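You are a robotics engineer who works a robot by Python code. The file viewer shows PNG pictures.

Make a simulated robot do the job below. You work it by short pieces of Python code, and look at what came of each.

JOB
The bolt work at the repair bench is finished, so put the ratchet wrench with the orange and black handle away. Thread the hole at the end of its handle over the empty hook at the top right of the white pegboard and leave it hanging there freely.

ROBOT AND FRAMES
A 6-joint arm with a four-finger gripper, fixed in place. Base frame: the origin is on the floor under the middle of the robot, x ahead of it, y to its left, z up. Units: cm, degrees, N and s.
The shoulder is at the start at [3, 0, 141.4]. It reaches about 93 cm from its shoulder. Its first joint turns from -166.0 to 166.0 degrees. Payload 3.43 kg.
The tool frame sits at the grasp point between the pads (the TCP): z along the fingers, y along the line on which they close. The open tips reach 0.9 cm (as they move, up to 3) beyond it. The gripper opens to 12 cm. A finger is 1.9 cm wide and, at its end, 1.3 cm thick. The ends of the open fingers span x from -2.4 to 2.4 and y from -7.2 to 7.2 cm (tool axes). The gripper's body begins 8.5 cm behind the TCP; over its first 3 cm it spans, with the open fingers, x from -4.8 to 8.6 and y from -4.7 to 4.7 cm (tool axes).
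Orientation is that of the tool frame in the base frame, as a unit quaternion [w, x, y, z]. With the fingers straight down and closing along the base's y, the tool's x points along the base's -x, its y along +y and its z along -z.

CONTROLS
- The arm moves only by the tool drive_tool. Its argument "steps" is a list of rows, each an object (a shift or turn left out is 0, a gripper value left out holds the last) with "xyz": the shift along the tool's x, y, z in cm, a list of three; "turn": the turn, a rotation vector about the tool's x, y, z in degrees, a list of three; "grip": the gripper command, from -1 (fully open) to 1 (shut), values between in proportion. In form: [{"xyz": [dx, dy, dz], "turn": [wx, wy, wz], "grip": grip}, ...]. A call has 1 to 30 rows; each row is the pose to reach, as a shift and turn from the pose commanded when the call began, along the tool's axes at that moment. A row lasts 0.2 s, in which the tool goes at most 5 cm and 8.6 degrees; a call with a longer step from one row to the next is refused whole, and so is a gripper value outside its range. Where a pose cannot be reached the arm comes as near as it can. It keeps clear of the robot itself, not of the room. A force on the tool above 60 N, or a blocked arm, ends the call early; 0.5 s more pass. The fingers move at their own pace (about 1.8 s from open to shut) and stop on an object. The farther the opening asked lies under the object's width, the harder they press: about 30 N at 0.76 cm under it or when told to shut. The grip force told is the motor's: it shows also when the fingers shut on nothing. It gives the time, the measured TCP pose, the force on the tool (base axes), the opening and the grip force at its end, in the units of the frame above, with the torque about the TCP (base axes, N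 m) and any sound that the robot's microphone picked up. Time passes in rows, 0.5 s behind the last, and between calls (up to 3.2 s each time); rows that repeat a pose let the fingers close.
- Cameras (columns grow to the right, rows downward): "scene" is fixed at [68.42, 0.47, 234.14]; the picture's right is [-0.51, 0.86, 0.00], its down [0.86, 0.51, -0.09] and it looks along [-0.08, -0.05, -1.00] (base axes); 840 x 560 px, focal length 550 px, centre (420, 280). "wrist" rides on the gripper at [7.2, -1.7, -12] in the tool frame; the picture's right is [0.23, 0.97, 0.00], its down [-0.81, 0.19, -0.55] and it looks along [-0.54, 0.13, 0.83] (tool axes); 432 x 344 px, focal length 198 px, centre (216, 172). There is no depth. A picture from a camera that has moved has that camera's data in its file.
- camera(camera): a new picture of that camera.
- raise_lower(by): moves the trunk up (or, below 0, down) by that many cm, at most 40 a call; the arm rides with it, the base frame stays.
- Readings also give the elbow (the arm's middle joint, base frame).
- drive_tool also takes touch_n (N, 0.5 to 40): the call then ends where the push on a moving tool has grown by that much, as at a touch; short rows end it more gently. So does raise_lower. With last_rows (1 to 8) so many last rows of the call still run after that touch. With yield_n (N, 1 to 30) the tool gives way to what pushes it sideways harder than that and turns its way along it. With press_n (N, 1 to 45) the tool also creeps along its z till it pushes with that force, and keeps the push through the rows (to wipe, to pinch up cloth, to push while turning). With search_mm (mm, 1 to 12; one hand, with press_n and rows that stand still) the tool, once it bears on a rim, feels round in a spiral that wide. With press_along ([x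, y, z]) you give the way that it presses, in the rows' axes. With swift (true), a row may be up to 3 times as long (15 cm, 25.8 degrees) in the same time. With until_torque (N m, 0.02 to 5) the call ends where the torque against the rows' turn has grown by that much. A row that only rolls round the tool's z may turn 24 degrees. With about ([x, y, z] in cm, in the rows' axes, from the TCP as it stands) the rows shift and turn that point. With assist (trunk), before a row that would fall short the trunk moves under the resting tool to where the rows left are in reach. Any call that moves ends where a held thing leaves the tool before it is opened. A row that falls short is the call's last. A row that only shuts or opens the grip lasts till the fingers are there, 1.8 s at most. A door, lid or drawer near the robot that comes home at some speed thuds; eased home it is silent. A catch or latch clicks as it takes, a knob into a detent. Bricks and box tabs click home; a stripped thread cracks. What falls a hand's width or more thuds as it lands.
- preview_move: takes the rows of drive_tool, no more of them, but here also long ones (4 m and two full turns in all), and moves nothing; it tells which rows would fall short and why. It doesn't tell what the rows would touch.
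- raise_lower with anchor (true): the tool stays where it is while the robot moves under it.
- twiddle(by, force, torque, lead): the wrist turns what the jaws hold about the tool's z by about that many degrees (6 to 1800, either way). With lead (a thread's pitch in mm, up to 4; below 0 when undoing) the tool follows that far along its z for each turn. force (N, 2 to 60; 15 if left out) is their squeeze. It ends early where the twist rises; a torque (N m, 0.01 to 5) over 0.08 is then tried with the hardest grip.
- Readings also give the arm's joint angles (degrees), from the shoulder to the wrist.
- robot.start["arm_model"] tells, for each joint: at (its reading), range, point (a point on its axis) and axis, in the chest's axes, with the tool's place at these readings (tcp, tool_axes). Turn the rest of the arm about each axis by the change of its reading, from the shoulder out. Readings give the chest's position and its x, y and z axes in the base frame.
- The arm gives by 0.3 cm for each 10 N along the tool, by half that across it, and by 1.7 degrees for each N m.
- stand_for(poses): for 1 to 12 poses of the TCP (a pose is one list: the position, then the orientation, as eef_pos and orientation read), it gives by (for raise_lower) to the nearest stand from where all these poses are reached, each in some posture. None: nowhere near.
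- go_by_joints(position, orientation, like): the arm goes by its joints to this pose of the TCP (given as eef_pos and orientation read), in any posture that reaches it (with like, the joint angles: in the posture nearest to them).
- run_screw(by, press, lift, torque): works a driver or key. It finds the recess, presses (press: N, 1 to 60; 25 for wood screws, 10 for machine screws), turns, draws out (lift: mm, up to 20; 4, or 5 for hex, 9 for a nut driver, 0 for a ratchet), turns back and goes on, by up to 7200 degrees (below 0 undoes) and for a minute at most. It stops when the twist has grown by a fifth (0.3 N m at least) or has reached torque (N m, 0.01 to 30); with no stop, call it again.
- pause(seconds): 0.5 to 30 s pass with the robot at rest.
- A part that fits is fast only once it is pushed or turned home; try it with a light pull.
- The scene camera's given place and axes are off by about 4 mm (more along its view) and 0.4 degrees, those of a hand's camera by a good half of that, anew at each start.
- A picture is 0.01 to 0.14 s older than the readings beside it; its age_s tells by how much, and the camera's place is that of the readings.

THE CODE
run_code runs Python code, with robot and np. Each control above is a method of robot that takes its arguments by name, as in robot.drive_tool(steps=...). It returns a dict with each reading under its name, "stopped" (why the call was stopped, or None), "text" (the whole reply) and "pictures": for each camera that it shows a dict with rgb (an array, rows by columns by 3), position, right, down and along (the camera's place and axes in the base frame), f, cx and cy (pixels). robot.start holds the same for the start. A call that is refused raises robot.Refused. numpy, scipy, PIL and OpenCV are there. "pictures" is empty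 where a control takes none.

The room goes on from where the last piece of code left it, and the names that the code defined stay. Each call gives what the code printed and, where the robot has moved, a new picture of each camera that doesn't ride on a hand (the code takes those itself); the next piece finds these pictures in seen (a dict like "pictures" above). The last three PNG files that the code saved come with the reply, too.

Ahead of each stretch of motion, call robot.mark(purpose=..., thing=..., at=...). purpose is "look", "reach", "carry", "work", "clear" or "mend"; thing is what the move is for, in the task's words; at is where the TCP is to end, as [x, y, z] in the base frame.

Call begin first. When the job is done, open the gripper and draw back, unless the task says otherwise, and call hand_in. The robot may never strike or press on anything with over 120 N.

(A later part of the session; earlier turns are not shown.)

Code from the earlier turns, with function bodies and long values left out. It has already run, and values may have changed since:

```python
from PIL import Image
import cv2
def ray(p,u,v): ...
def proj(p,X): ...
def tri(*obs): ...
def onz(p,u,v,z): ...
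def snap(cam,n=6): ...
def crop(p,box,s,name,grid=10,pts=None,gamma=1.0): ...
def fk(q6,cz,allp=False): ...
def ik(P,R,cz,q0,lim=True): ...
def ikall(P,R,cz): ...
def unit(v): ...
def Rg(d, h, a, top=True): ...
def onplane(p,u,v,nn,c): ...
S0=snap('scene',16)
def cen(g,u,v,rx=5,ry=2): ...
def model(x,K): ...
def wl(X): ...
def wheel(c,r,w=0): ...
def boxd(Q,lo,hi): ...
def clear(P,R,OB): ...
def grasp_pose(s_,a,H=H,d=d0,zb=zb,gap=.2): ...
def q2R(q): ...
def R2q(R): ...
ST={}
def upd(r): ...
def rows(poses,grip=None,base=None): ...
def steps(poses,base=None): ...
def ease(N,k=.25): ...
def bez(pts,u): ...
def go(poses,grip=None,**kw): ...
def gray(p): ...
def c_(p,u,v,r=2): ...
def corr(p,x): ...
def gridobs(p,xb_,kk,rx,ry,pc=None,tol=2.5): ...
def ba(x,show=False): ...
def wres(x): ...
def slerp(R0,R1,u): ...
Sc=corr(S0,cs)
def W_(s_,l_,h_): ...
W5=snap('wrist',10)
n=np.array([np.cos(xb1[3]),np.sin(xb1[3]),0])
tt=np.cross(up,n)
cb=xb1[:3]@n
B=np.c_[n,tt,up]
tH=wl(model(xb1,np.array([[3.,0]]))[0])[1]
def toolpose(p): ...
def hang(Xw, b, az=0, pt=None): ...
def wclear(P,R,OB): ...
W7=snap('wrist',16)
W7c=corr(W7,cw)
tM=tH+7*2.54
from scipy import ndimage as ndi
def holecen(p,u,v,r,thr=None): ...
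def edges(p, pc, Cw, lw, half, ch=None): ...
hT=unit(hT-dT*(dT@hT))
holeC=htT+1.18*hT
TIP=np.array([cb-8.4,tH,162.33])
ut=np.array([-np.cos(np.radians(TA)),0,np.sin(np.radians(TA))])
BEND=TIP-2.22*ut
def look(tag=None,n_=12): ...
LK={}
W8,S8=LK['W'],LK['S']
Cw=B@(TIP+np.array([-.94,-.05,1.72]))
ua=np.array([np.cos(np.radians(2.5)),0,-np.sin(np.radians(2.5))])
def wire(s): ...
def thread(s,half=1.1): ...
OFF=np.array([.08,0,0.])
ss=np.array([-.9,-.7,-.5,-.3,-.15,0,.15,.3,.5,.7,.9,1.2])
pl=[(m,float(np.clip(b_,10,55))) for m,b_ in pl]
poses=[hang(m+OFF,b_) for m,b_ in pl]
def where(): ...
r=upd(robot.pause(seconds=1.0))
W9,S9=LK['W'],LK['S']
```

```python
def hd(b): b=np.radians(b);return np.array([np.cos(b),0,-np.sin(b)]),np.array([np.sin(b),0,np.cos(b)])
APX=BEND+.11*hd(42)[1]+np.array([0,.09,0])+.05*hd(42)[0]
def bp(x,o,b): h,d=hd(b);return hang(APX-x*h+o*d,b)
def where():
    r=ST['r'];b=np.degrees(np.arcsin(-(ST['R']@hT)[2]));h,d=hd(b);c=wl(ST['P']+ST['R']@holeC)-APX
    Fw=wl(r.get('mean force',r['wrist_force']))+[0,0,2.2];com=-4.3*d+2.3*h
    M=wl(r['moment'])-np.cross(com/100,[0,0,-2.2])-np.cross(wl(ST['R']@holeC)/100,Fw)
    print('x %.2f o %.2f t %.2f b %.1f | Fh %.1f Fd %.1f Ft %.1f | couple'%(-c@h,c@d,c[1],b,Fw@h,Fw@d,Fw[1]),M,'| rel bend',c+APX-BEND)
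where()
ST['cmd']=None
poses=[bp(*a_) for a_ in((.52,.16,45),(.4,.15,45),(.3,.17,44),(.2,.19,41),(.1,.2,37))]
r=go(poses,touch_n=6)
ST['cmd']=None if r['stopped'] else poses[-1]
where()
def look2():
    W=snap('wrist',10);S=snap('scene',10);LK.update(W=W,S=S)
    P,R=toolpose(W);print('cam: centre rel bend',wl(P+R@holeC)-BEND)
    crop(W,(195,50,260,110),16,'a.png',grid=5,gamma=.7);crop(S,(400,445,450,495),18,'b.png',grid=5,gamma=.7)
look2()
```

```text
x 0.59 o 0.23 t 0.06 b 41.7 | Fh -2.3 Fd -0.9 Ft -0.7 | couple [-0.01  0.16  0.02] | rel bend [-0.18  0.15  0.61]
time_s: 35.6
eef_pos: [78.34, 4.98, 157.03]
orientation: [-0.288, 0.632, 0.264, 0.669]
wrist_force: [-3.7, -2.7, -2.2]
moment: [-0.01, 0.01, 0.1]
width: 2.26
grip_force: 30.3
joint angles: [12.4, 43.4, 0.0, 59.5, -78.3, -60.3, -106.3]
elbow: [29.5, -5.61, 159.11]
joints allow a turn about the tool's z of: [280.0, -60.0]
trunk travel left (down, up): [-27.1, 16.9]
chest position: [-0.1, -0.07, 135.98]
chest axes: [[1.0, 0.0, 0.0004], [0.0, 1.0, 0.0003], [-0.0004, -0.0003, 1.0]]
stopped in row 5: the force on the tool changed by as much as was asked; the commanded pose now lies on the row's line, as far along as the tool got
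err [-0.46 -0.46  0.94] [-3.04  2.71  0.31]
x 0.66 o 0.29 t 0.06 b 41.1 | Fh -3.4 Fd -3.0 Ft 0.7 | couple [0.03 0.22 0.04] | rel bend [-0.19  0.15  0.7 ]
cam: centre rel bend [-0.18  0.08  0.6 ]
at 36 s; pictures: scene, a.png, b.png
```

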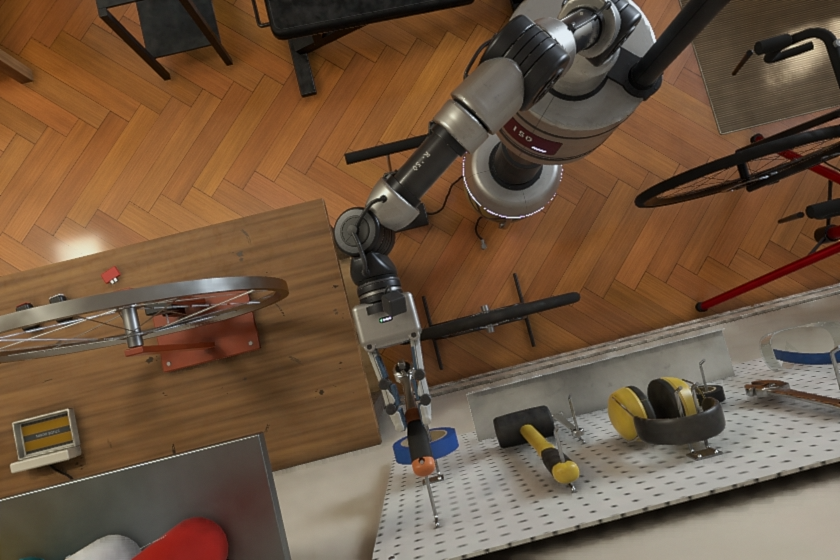

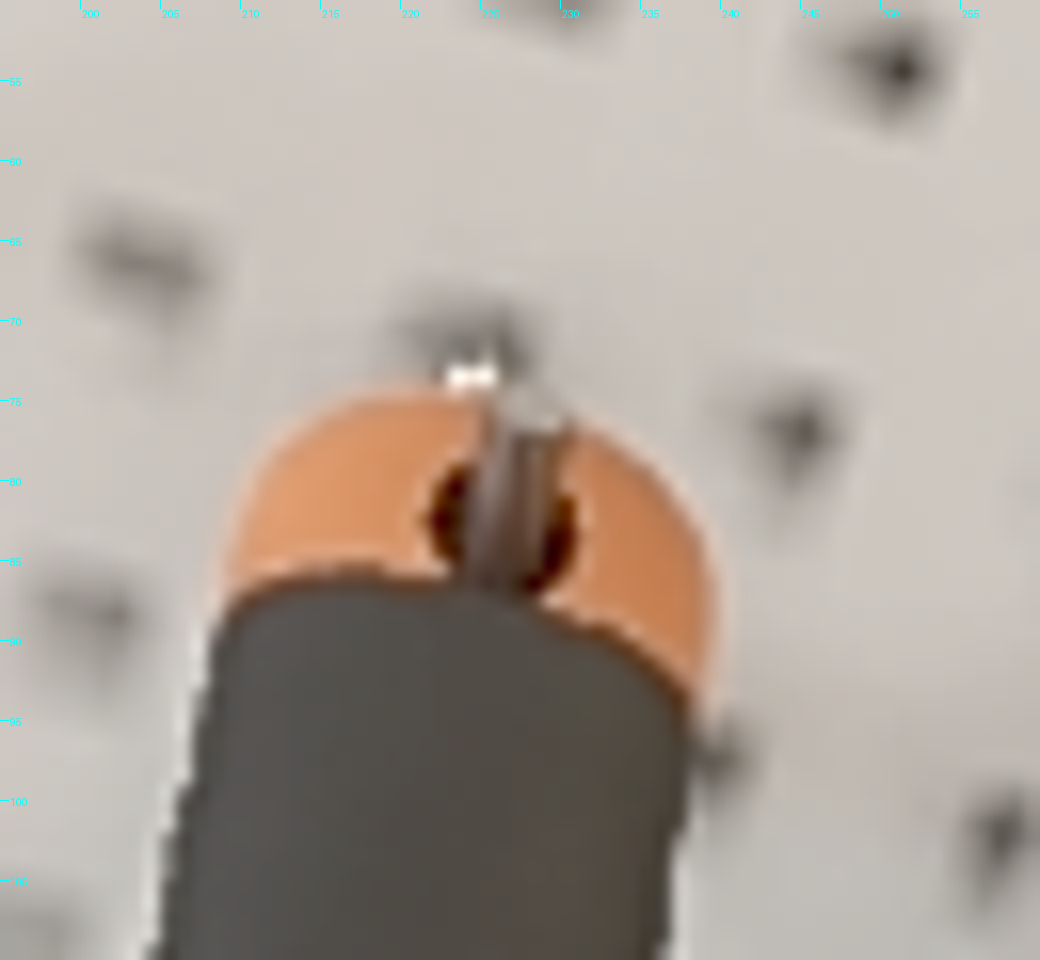

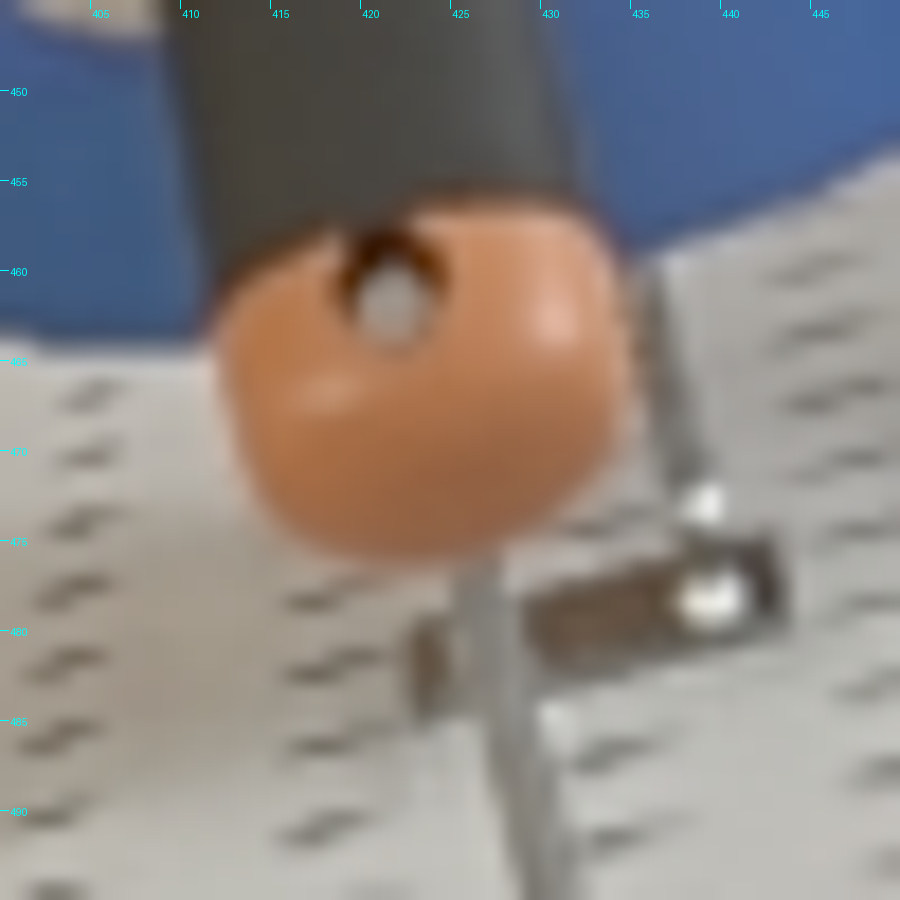

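```python
def est_cmd():
    Pc,Rc=toolpose(LK['W']);P=(Pc+ST['P'])/2;R=slerp(Rc,ST['R'],.5)
    Ft=R.T@(np.array(ST['r'].get('mean force',ST['r']['wrist_force']))+[0,0,2.2])
    return P-R@(Ft*[.015,.015,.03]),R
ST['cmd']=est_cmd()
poses=[bp(*a_) for a_ in((.6,.2,44),(.6,.17,47),(.58,.15,49),(.58,.15,49),(.58,.15,49))]
r=go(poses,touch_n=8)
ST['cmd']=None if r['stopped'] else poses[-1]
where();look2()
```

```text
time_s: 36.7
eef_pos: [78.09, 4.54, 157.75]
orientation: [-0.272, 0.675, 0.276, 0.628]
wrist_force: [0.5, 2.6, -0.8]
mean force: [0.0, 1.5, -0.65]
moment: [0.05, -0.14, 0.05]
width: 2.26
grip_force: 29.9
joint angles: [12.8, 41.8, 0.0, 55.3, -89.8, -58.3, -95.0]
elbow: [28.52, -5.84, 159.56]
joints allow a turn about the tool's z of: [260.0, -70.0]
trunk travel left (down, up): [-27.1, 16.9]
chest position: [0.05, 0.06, 135.9]
chest axes: [[1.0, 0.0, -0.0003], [0.0, 1.0, -0.0002], [0.0003, 0.0002, 1.0]]
err [ 0.06 -0.11 -0.2 ] [ 0.76 -0.34  0.01]
x 0.56 o 0.03 t -0.14 b 48.2 | Fh -0.4 Fd 1.8 Ft 1.1 | couple [-0.03 -0.01 -0.03] | rel bend [-0.23 -0.05  0.49]
cam: centre rel bend [-0.25 -0.07  0.45]
at 37 s; pictures: scene, a.png, b.png
```

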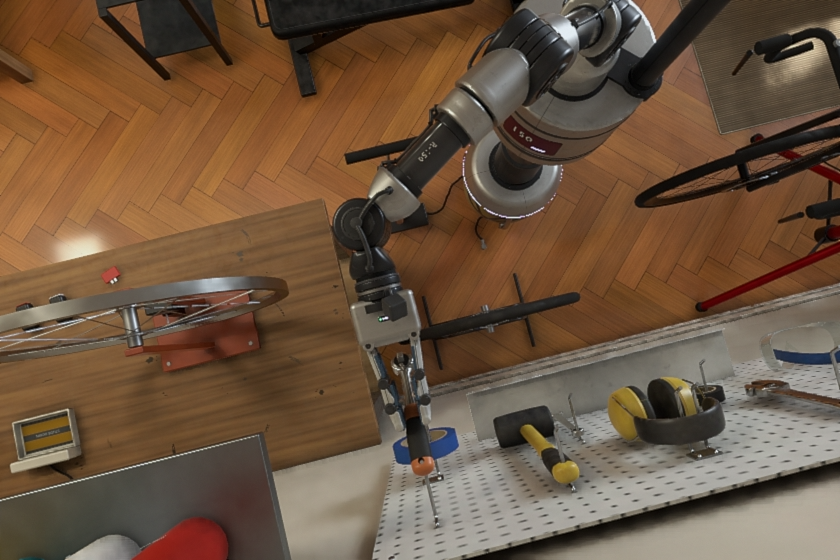

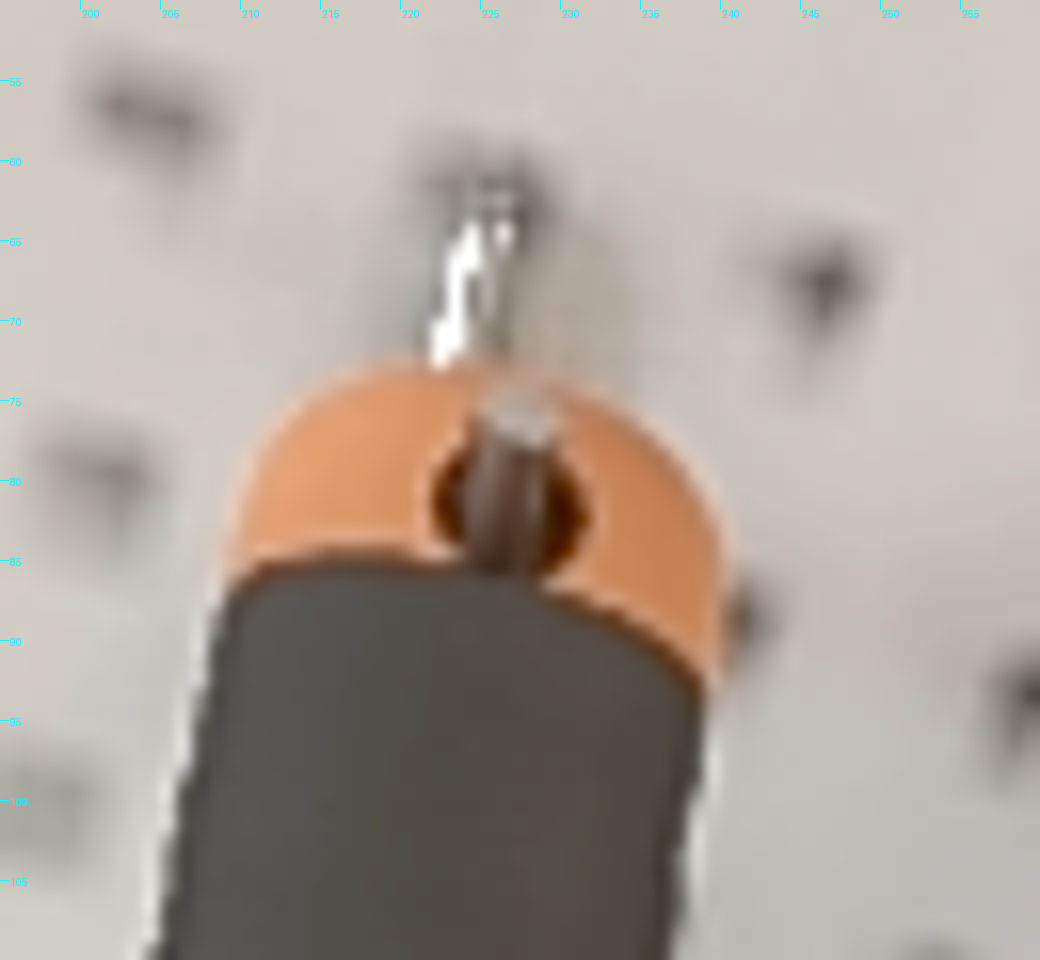

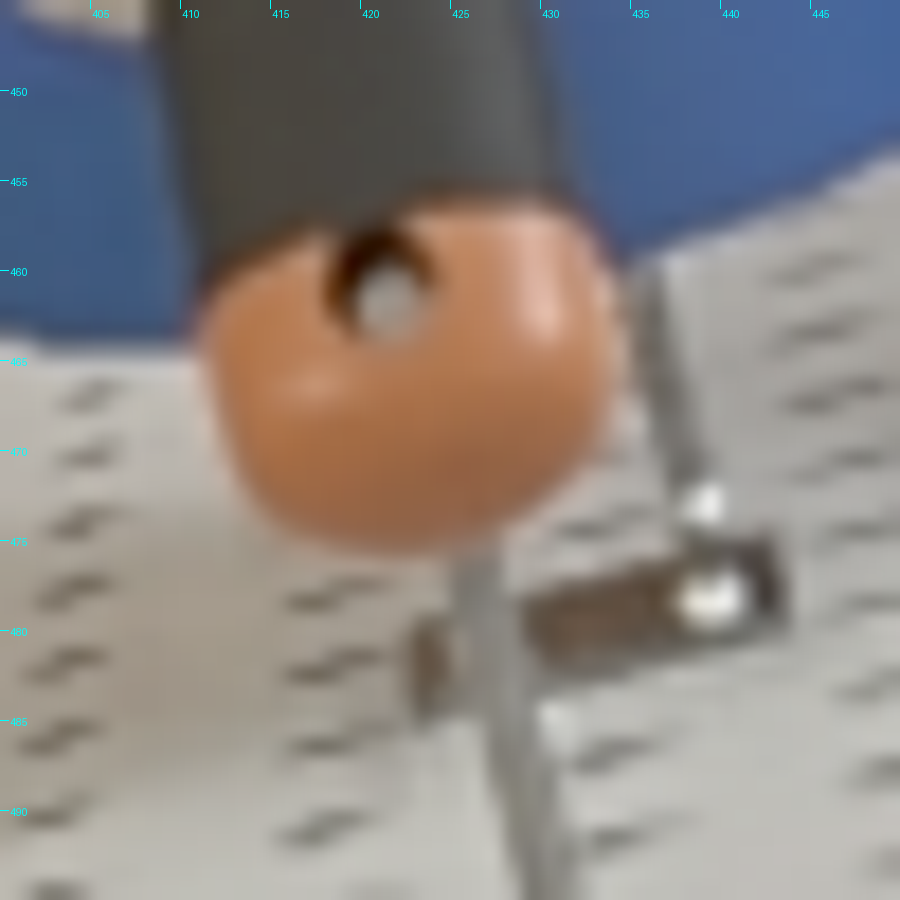

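```python
APX=APX+np.array([0,.09,0])
poses=[bp(*a_) for a_ in((.45,.22,48.5),(.3,.25,48),(.15,.27,47.5),(.15,.27,47.5),(.15,.27,47.5))]
r=go(poses,touch_n=9)
ST['cmd']=None if r['stopped'] else poses[-1]
where();look2()
```

```text
time_s: 38.0
eef_pos: [78.23, 4.86, 157.45]
orientation: [-0.273, 0.667, 0.272, 0.638]
wrist_force: [-0.7, -2.2, -2.3]
mean force: [-1.38, -1.89, -1.59]
moment: [0.09, -0.08, -0.03]
width: 2.26
grip_force: 30.0
joint angles: [12.4, 42.0, 0.0, 56.9, -86.8, -58.0, -98.3]
elbow: [28.86, -5.84, 159.83]
joints allow a turn about the tool's z of: [270.0, -70.0]
trunk travel left (down, up): [-27.1, 16.9]
chest position: [0.06, -0.08, 135.83]
chest axes: [[1.0, 0.0, 0.0001], [0.0, 1.0, 0.0003], [-0.0001, -0.0003, 1.0]]
err [-0.05 -0.18 -0.06] [ 0.63 -0.47 -0.28]
x 0.32 o 0.16 t -0.13 b 46.7 | Fh -2.0 Fd -1.3 Ft -0.4 | couple [-0.01  0.04 -0.  ] | rel bend [0.01 0.05 0.39]
cam: centre rel bend [-0.03  0.04  0.36]
at 38 s; pictures: scene, a.png, b.png
```

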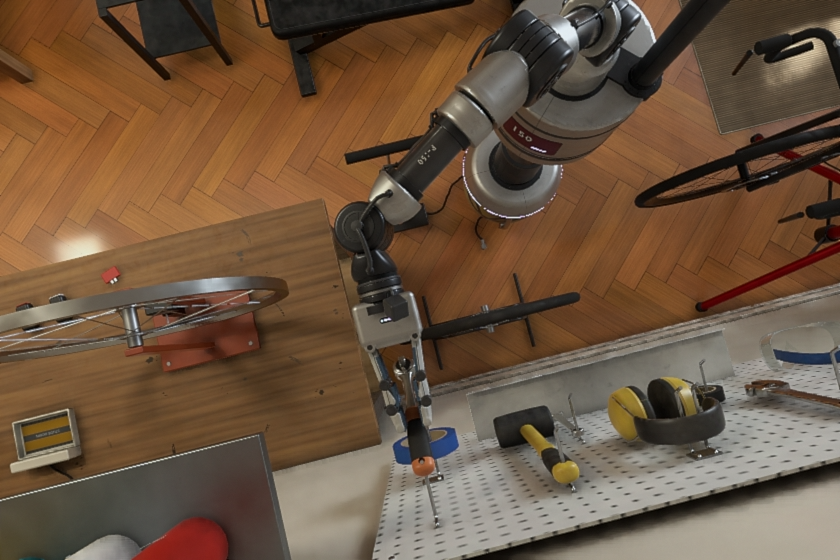

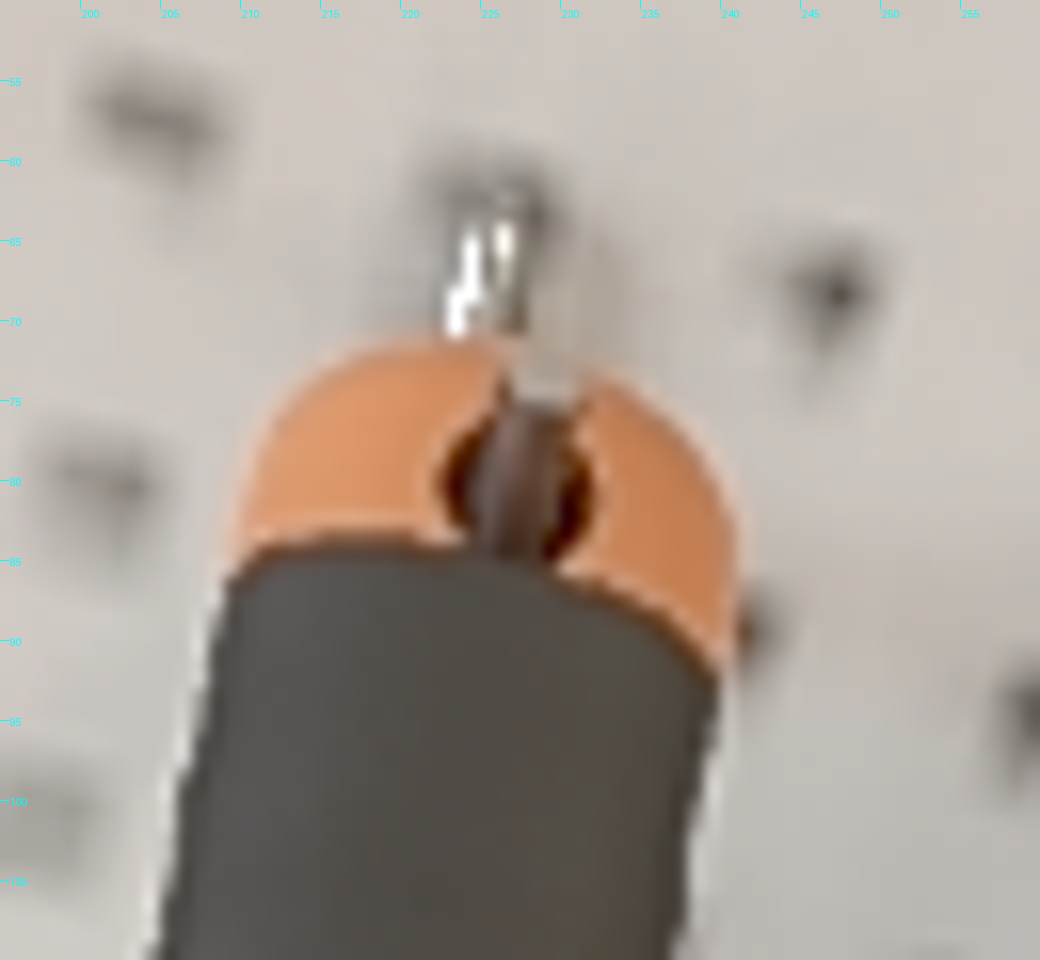

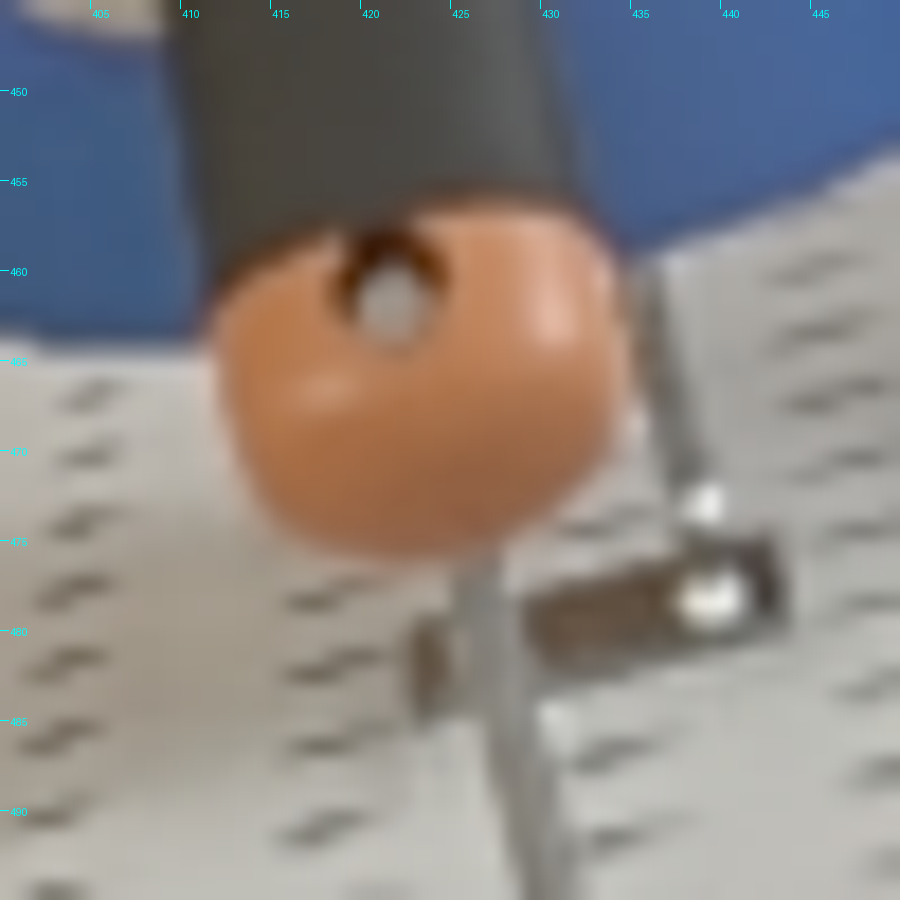

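```python
W12,S12=snap('wrist',20),snap('scene',20)
def red(p): a=p['rgb'].astype(float);return a[...,0]
def vedge(p,u,v,r=5):
    vv=np.arange(v-r,v+r,.02);g_=ndi.map_coordinates(p['rgb'].astype(float)@[.5,.4,.1],[vv-.5,np.full_like(vv,u-.5)],order=3)
    dg=np.abs(ndi.gaussian_filter1d(g_,25,order=1));return vv[np.argmax(dg)]
def seat(p):
    return np.array([np.mean([vedge(p,u,v) for u,v in((214.5,85),(217.5,85),(220.5,85),(233.5,89),(235.5,90))]),np.mean([vedge(p,u,v) for u,v in((205.5,156),(209.5,157),(213.5,157),(217.5,158))]),np.mean([vedge(p,u,v,4) for u,v in((203.5,185),(206.5,185),(209.5,186))])])
for nm,p in(('5',W5),('7',W7),('8',W8),('9',W9),('12',W12)): print(nm,seat(p))
# tip angle of the far hooks in the scene picture
for col_uv,tip_uv,bend_uv,arm in(((584.2,441.6),(571,393.8),(568.9,398.6),(576.3,427)),(None,(704.4,359.8),(700.2,364.3),(706.2,388))):
    if col_uv: t_=wl(onplane(Sc,*col_uv,n,cb-.3))[1]
    else: t_=wl(onplane(Sc,*bend_uv,n,cb-7.3))[1]
    t_r=tH+2.54*round((t_-tH)/2.54);a_,b_,c2=[wl(onplane(Sc,*x_,tt,t_r))-[cb,t_r,0] for x_ in(tip_uv,bend_uv,arm)]
    print(t_-t_r,a_,b_,c2,np.degrees(np.arctan2(a_[2]-b_[2],b_[0]-a_[0])))
# rectify the mallet's hook into its own plane
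def rect(p,pc,t_,n0,n1,z0,z1,sc=120):
    N,Z=np.meshgrid(np.arange(n0,n1,1/sc),np.arange(z1,z0,-1/sc));U=proj(pc,np.stack([N+cb,np.full_like(N,t_),Z],-1)@B.T)
    return cv2.remap(p['rgb'],(U[...,0]-.5).astype(np.float32),(U[...,1]-.5).astype(np.float32),cv2.INTER_CUBIC)
Image.fromarray(rect(W7,W7c,tM,-9.5,-3,159,163.5,200)).save('a.png')
crop(S0,(690,352,720,392),28,'b.png',grid=5)
crop(W12,(170,55,270,260),6,'c.png',gamma=.7)
```

```text
5 [ 87.4  157.45 185.49]
7 [ 86.87 157.41 185.75]
8 [ 86.87 157.45 186.14]
9 [ 87.53 157.37 185.66]
12 [ 85.02 157.69 186.38]
0.13828248675600108 [ -8.33   0.   142.1 ] [ -7.23  -0.   139.76] [ -2.37   0.   139.58] 64.88198312729133
0.3818832557345804 [ -8.33  -0.   142.11] [ -7.45  -0.   140.26] [ -3.35  -0.   139.94] 64.65664516122504
at 38 s; pictures: a.png, b.png, c.png
```

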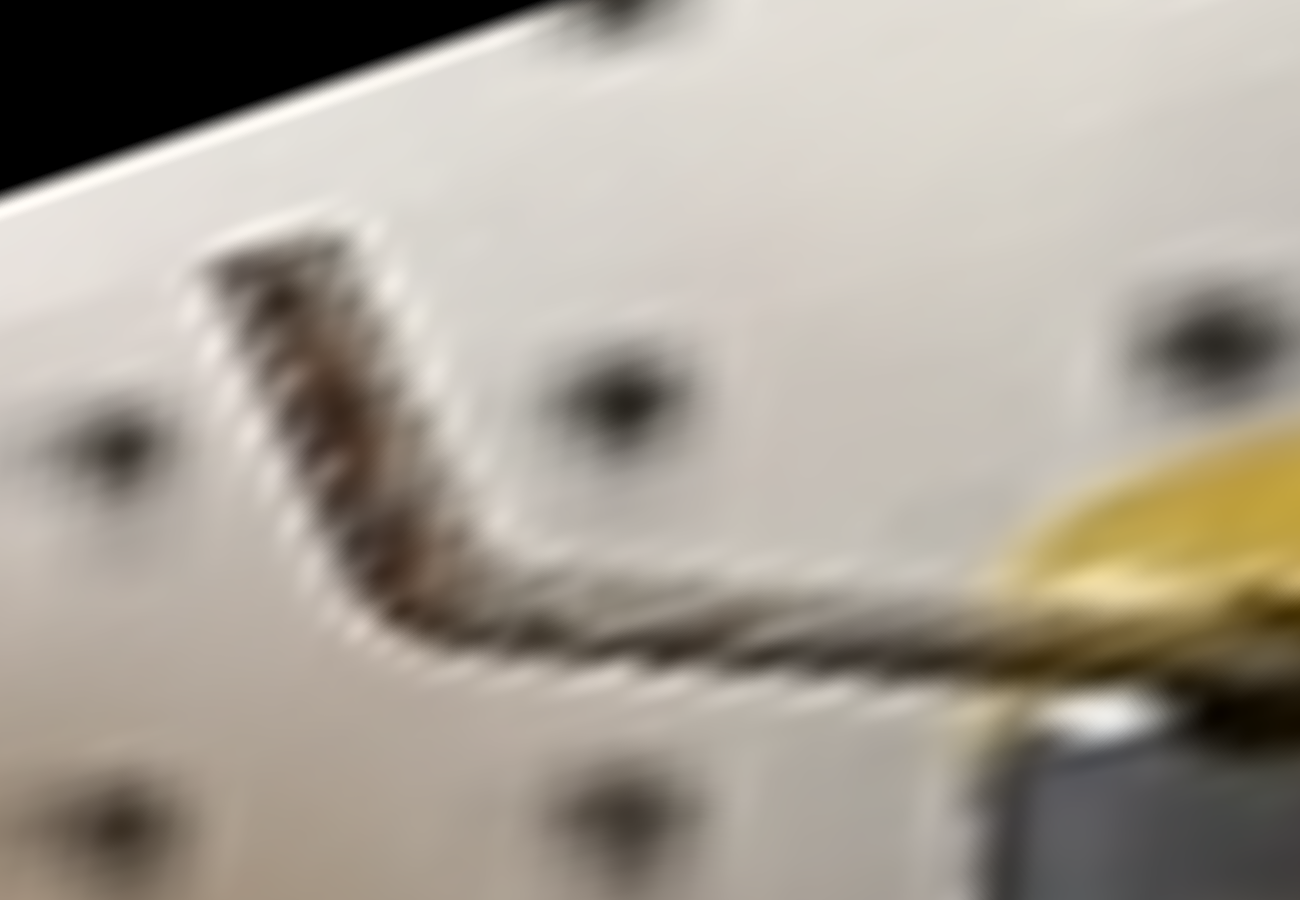

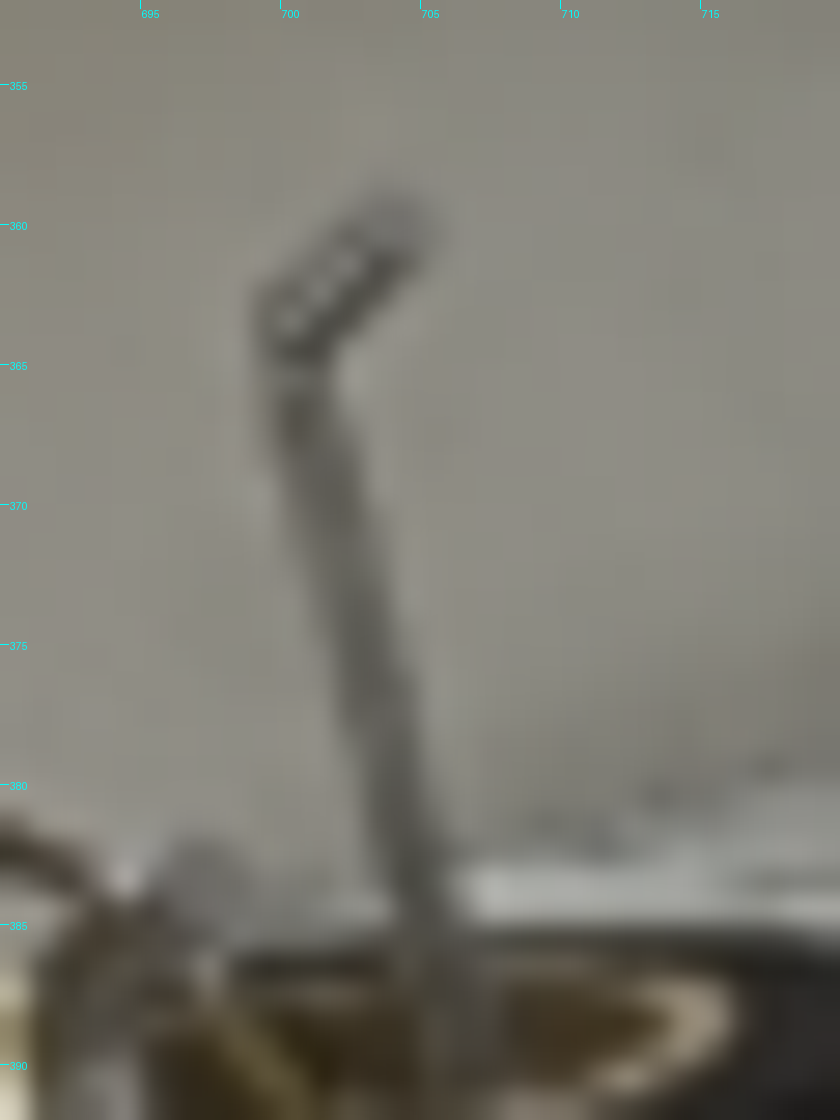

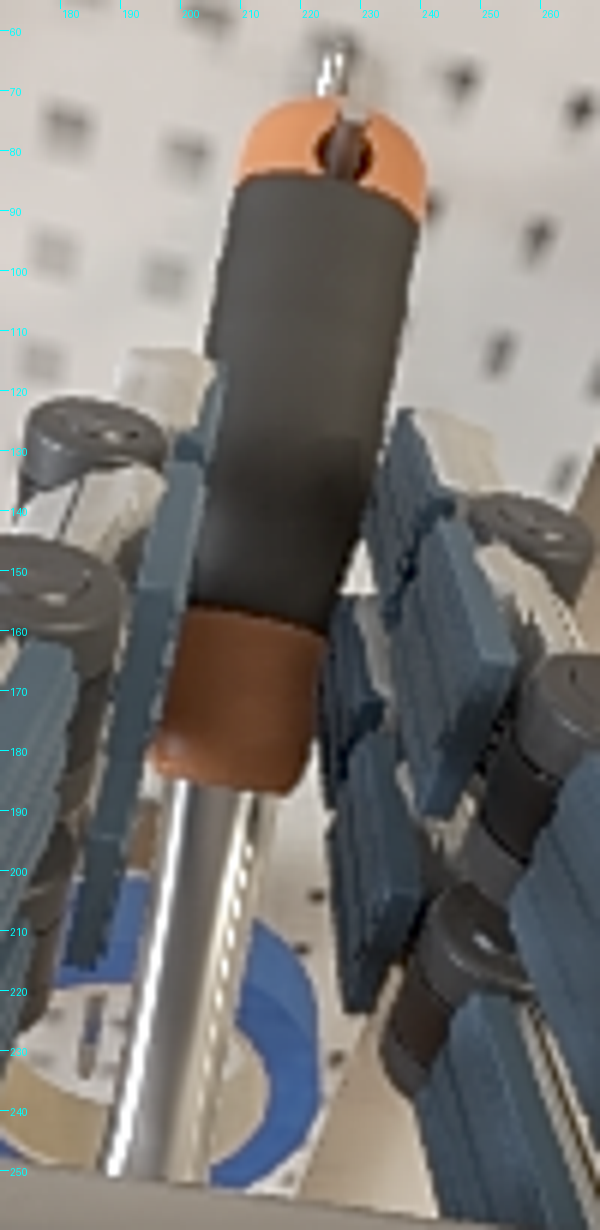

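```python
SE0=(seat(W7)+seat(W8))/2
def pivot(p):
    s_=seat(p)-SE0;th,dd=np.linalg.solve([[.54,-10.3],[-.22,-12.5]],s_[:2]);print('seat',s_,'pivot %.1f slide %.2f'%(th,dd));return th,dd
poses=[bp(*a_) for a_ in((.15,.17,48),(0,.17,47),(-.15,.19,45.5),(-.3,.2,44),(-.3,.2,44),(-.3,.2,44))]
r=go(poses,touch_n=9)
ST['cmd']=None if r['stopped'] else poses[-1]
where();look2();pivot(LK['W'])
```

```text
time_s: 39.4
eef_pos: [78.4, 5.15, 157.14]
orientation: [-0.281, 0.648, 0.265, 0.657]
wrist_force: [-4.1, -4.5, 4.7]
mean force: [-3.43, -4.58, 4.22]
moment: [-0.01, 0.11, 0.03]
width: 2.26
grip_force: 29.8
joint angles: [12.1, 42.6, 0.0, 59.0, -81.4, -58.5, -103.4]
elbow: [29.22, -5.56, 159.37]
joints allow a turn about the tool's z of: [270.0, -60.0]
trunk travel left (down, up): [-27.1, 16.9]
chest position: [-0.06, -0.04, 135.93]
chest axes: [[1.0, 0.0, 0.001], [0.0, 1.0, 0.0008], [-0.001, -0.0008, 1.0]]
err [-0.21 -0.22  0.45] [ 0.46 -0.37 -0.23]
x 0.31 o 0.35 t -0.04 b 43.4 | Fh -8.5 Fd 0.8 Ft -0.8 | couple [0.04 0.8  0.09] | rel bend [0.13 0.14 0.51]
cam: centre rel bend [-0.08  0.22  0.41]
seat [-1.5   0.24  0.19] pivot -2.4 slide 0.02
at 39 s; pictures: scene, a.png, b.png
```

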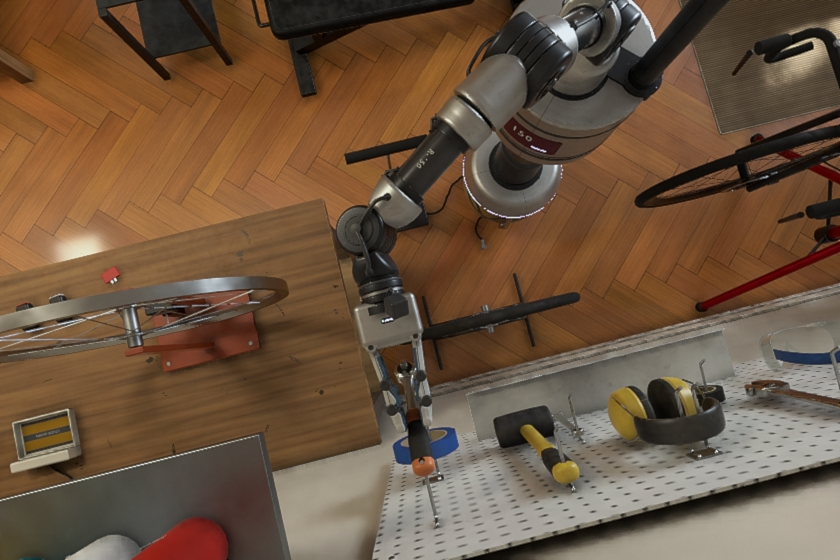

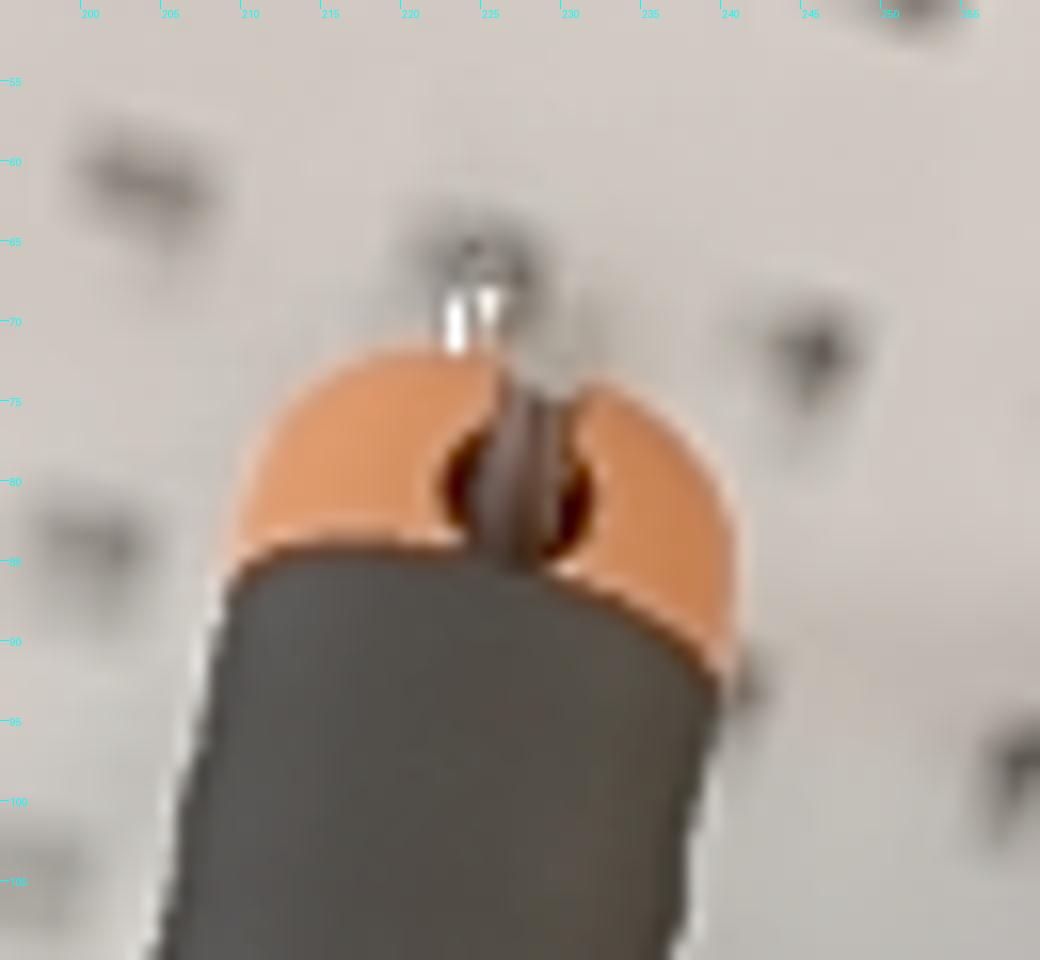

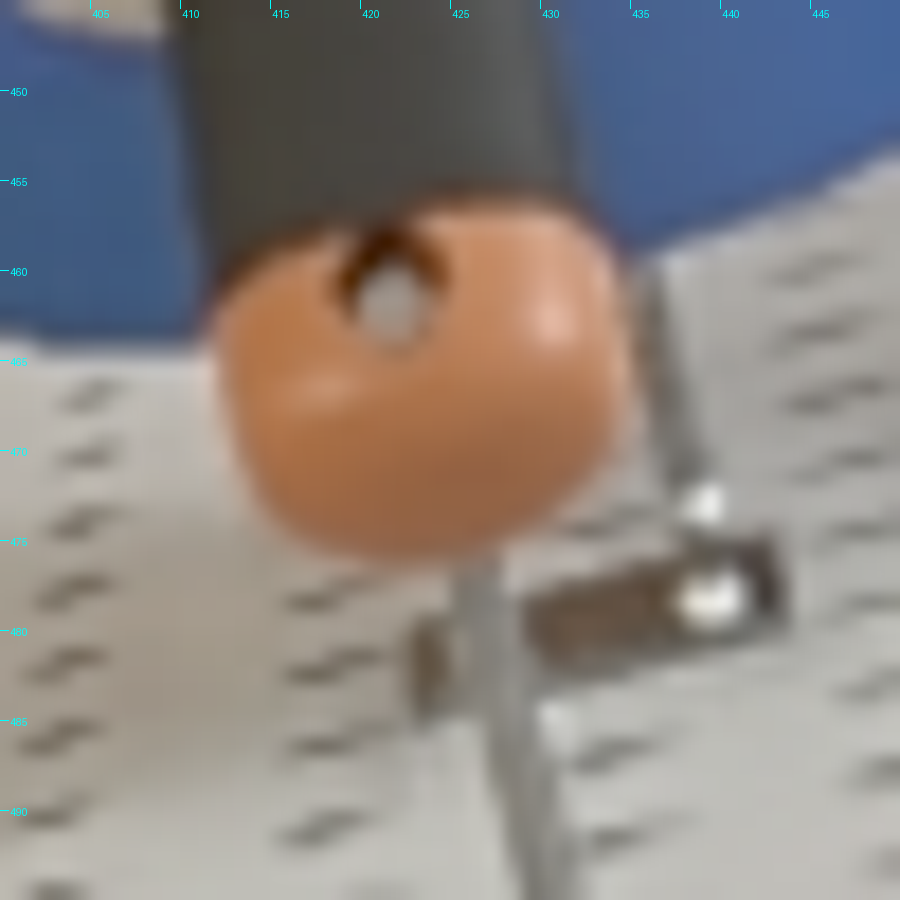

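```python
HIST={'9':(W9,S9),'12':(W12,S12),'13':(LK['W'],LK['S'])}
APX=APX-np.array([0,.04,0])
poses=[bp(*a_) for a_ in((.25,.2,46),(.42,.2,49.5),(.45,.2,53),(.35,.2,53),(.2,.21,53),(.05,.23,53),(-.08,.24,53),(-.08,.24,53),(-.08,.24,53))]
r=go(poses,touch_n=14)
ST['cmd']=None if r['stopped'] else poses[-1]
where();look2();pivot(LK['W']);HIST['14']=(LK['W'],LK['S'])
```

```text
time_s: 41.6
eef_pos: [78.18, 4.74, 158.06]
orientation: [-0.261, 0.696, 0.284, 0.606]
wrist_force: [-2.0, -1.5, -1.8]
mean force: [-2.1, -1.93, -1.76]
moment: [0.09, -0.1, 0.0]
width: 2.26
grip_force: 29.5
joint angles: [12.4, 42.2, 0.0, 51.4, -96.6, -57.8, -88.4]
elbow: [28.82, -5.74, 159.69]
joints allow a turn about the tool's z of: [260.0, -80.0]
trunk travel left (down, up): [-27.1, 16.9]
chest position: [-0.04, -0.05, 135.95]
chest axes: [[1.0, 0.0, 0.0001], [0.0, 1.0, 0.0003], [-0.0001, -0.0003, 1.0]]
err [-0.03 -0.17  0.01] [ 0.82 -0.54 -0.16]
x 0.15 o 0.18 t -0.13 b 52.0 | Fh -2.1 Fd -2.0 Ft 0.1 | couple [-0.    0.02 -0.01] | rel bend [0.16 0.01 0.28]
cam: centre rel bend [ 0.1  -0.05  0.3 ]
seat [-2.99  0.39 -0.92] pivot -4.6 slide 0.05
at 42 s; pictures: scene, a.png, b.png
```

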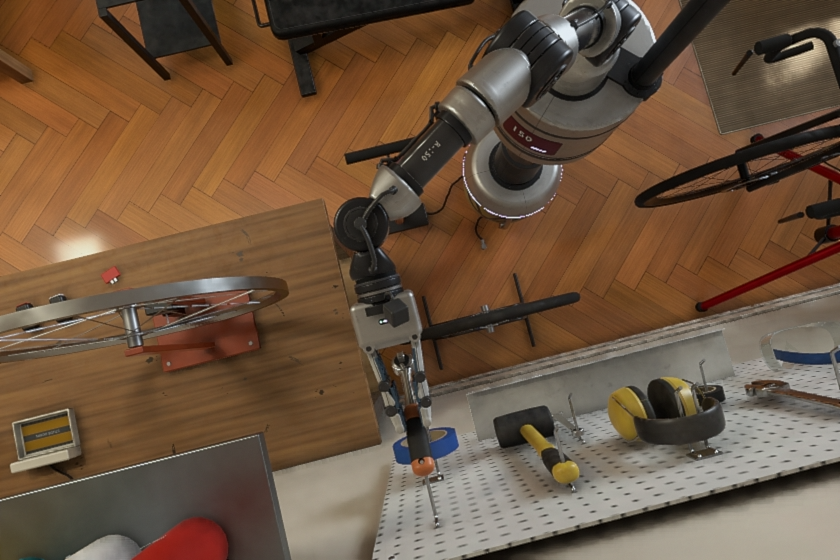

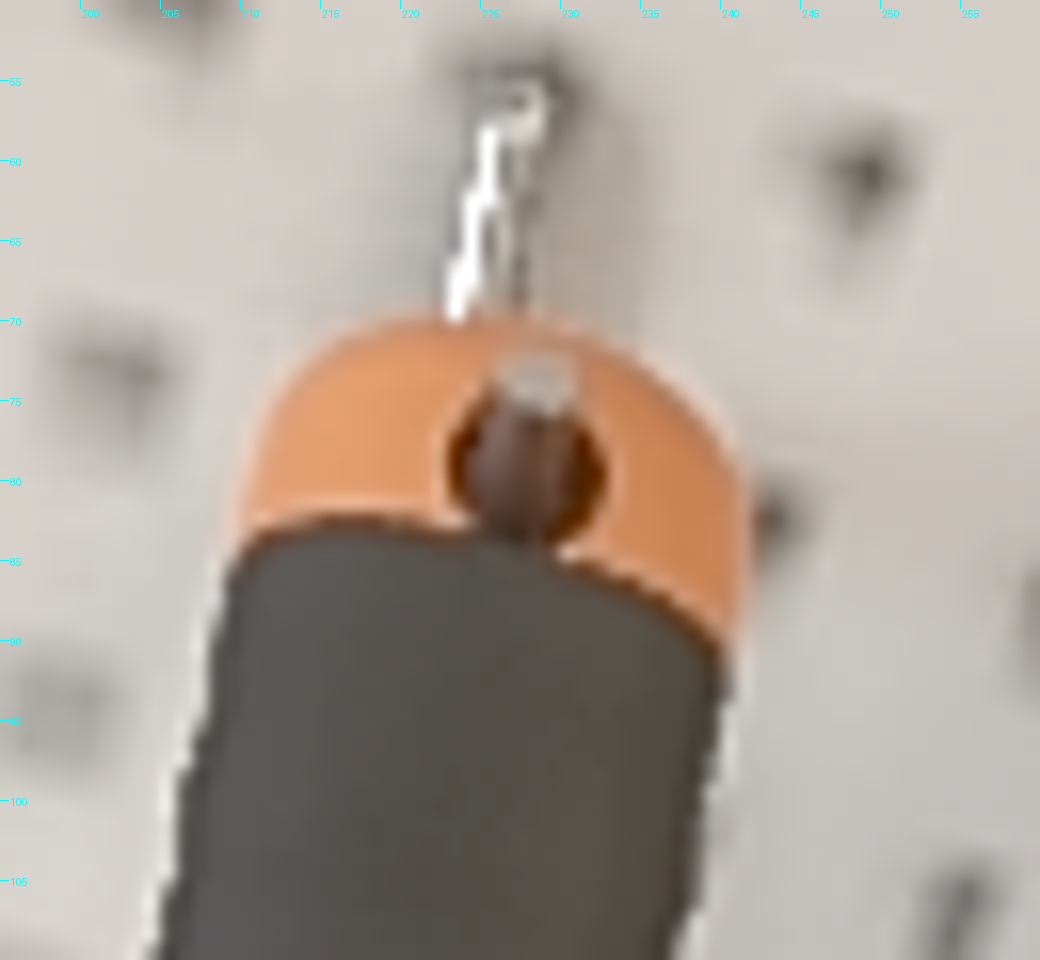

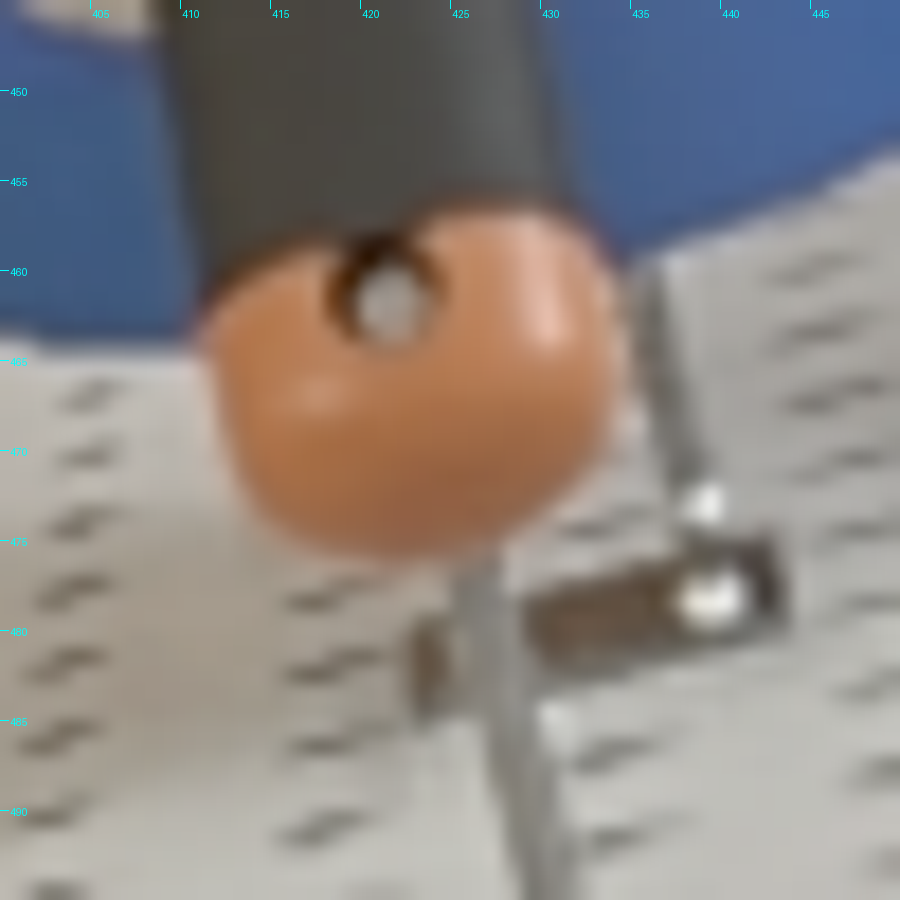

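```python
poses=[bp(*a_) for a_ in((-.06,.11,53),(-.13,.11,53),(-.22,.12,53),(-.22,.12,53),(-.22,.12,53),(-.22,.12,53))]
r=go(poses,touch_n=9)
ST['cmd']=None if r['stopped'] else poses[-1]
where();look2();pivot(LK['W']);HIST['15']=(LK['W'],LK['S'])
def strip(keys):
    a=[np.array(Image.fromarray((255*(HIST[k][1]['rgb']/255.)**.7).astype(np.uint8)).crop((409,452,438,480)).resize((29*14,28*14),Image.BICUBIC)) for k in keys]
    b=[np.array(Image.fromarray((255*(HIST[k][0]['rgb']/255.)**.7).astype(np.uint8)).crop((213,62,242,90)).resize((29*14,28*14),Image.BICUBIC)) for k in keys]
    Image.fromarray(np.vstack([np.hstack(a),np.hstack(b)])).save('c.png')
strip(['12','13','14','15'])
```

```text
time_s: 43.0
eef_pos: [78.29, 4.83, 157.87]
orientation: [-0.261, 0.697, 0.283, 0.605]
wrist_force: [-0.4, -1.1, -1.2]
mean force: [-0.37, -0.85, -0.58]
moment: [0.15, -0.13, -0.04]
width: 2.26
grip_force: 30.1
joint angles: [12.3, 42.2, 0.0, 51.6, -96.5, -57.6, -88.6]
elbow: [28.47, -5.71, 159.49]
joints allow a turn about the tool's z of: [260.0, -80.0]
trunk travel left (down, up): [-27.1, 16.9]
chest position: [-0.02, -0.04, 135.95]
chest axes: [[1.0, 0.0, 0.0], [0.0, 1.0, 0.0002], [0.0, -0.0002, 1.0]]
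err [ 0.08 -0.08  0.01] [ 0.83 -0.36 -0.24]
x -0.10 o 0.17 t -0.16 b 52.2 | Fh -1.8 Fd 0.3 Ft -0.3 | couple [ 0.   -0.   -0.01] | rel bend [ 0.31 -0.02  0.07]
cam: centre rel bend [0.31 0.07 0.  ]
seat [-4.1   0.69  1.39] pivot -6.5 slide 0.06
at 43 s; pictures: scene, a.png, b.png, c.png
```

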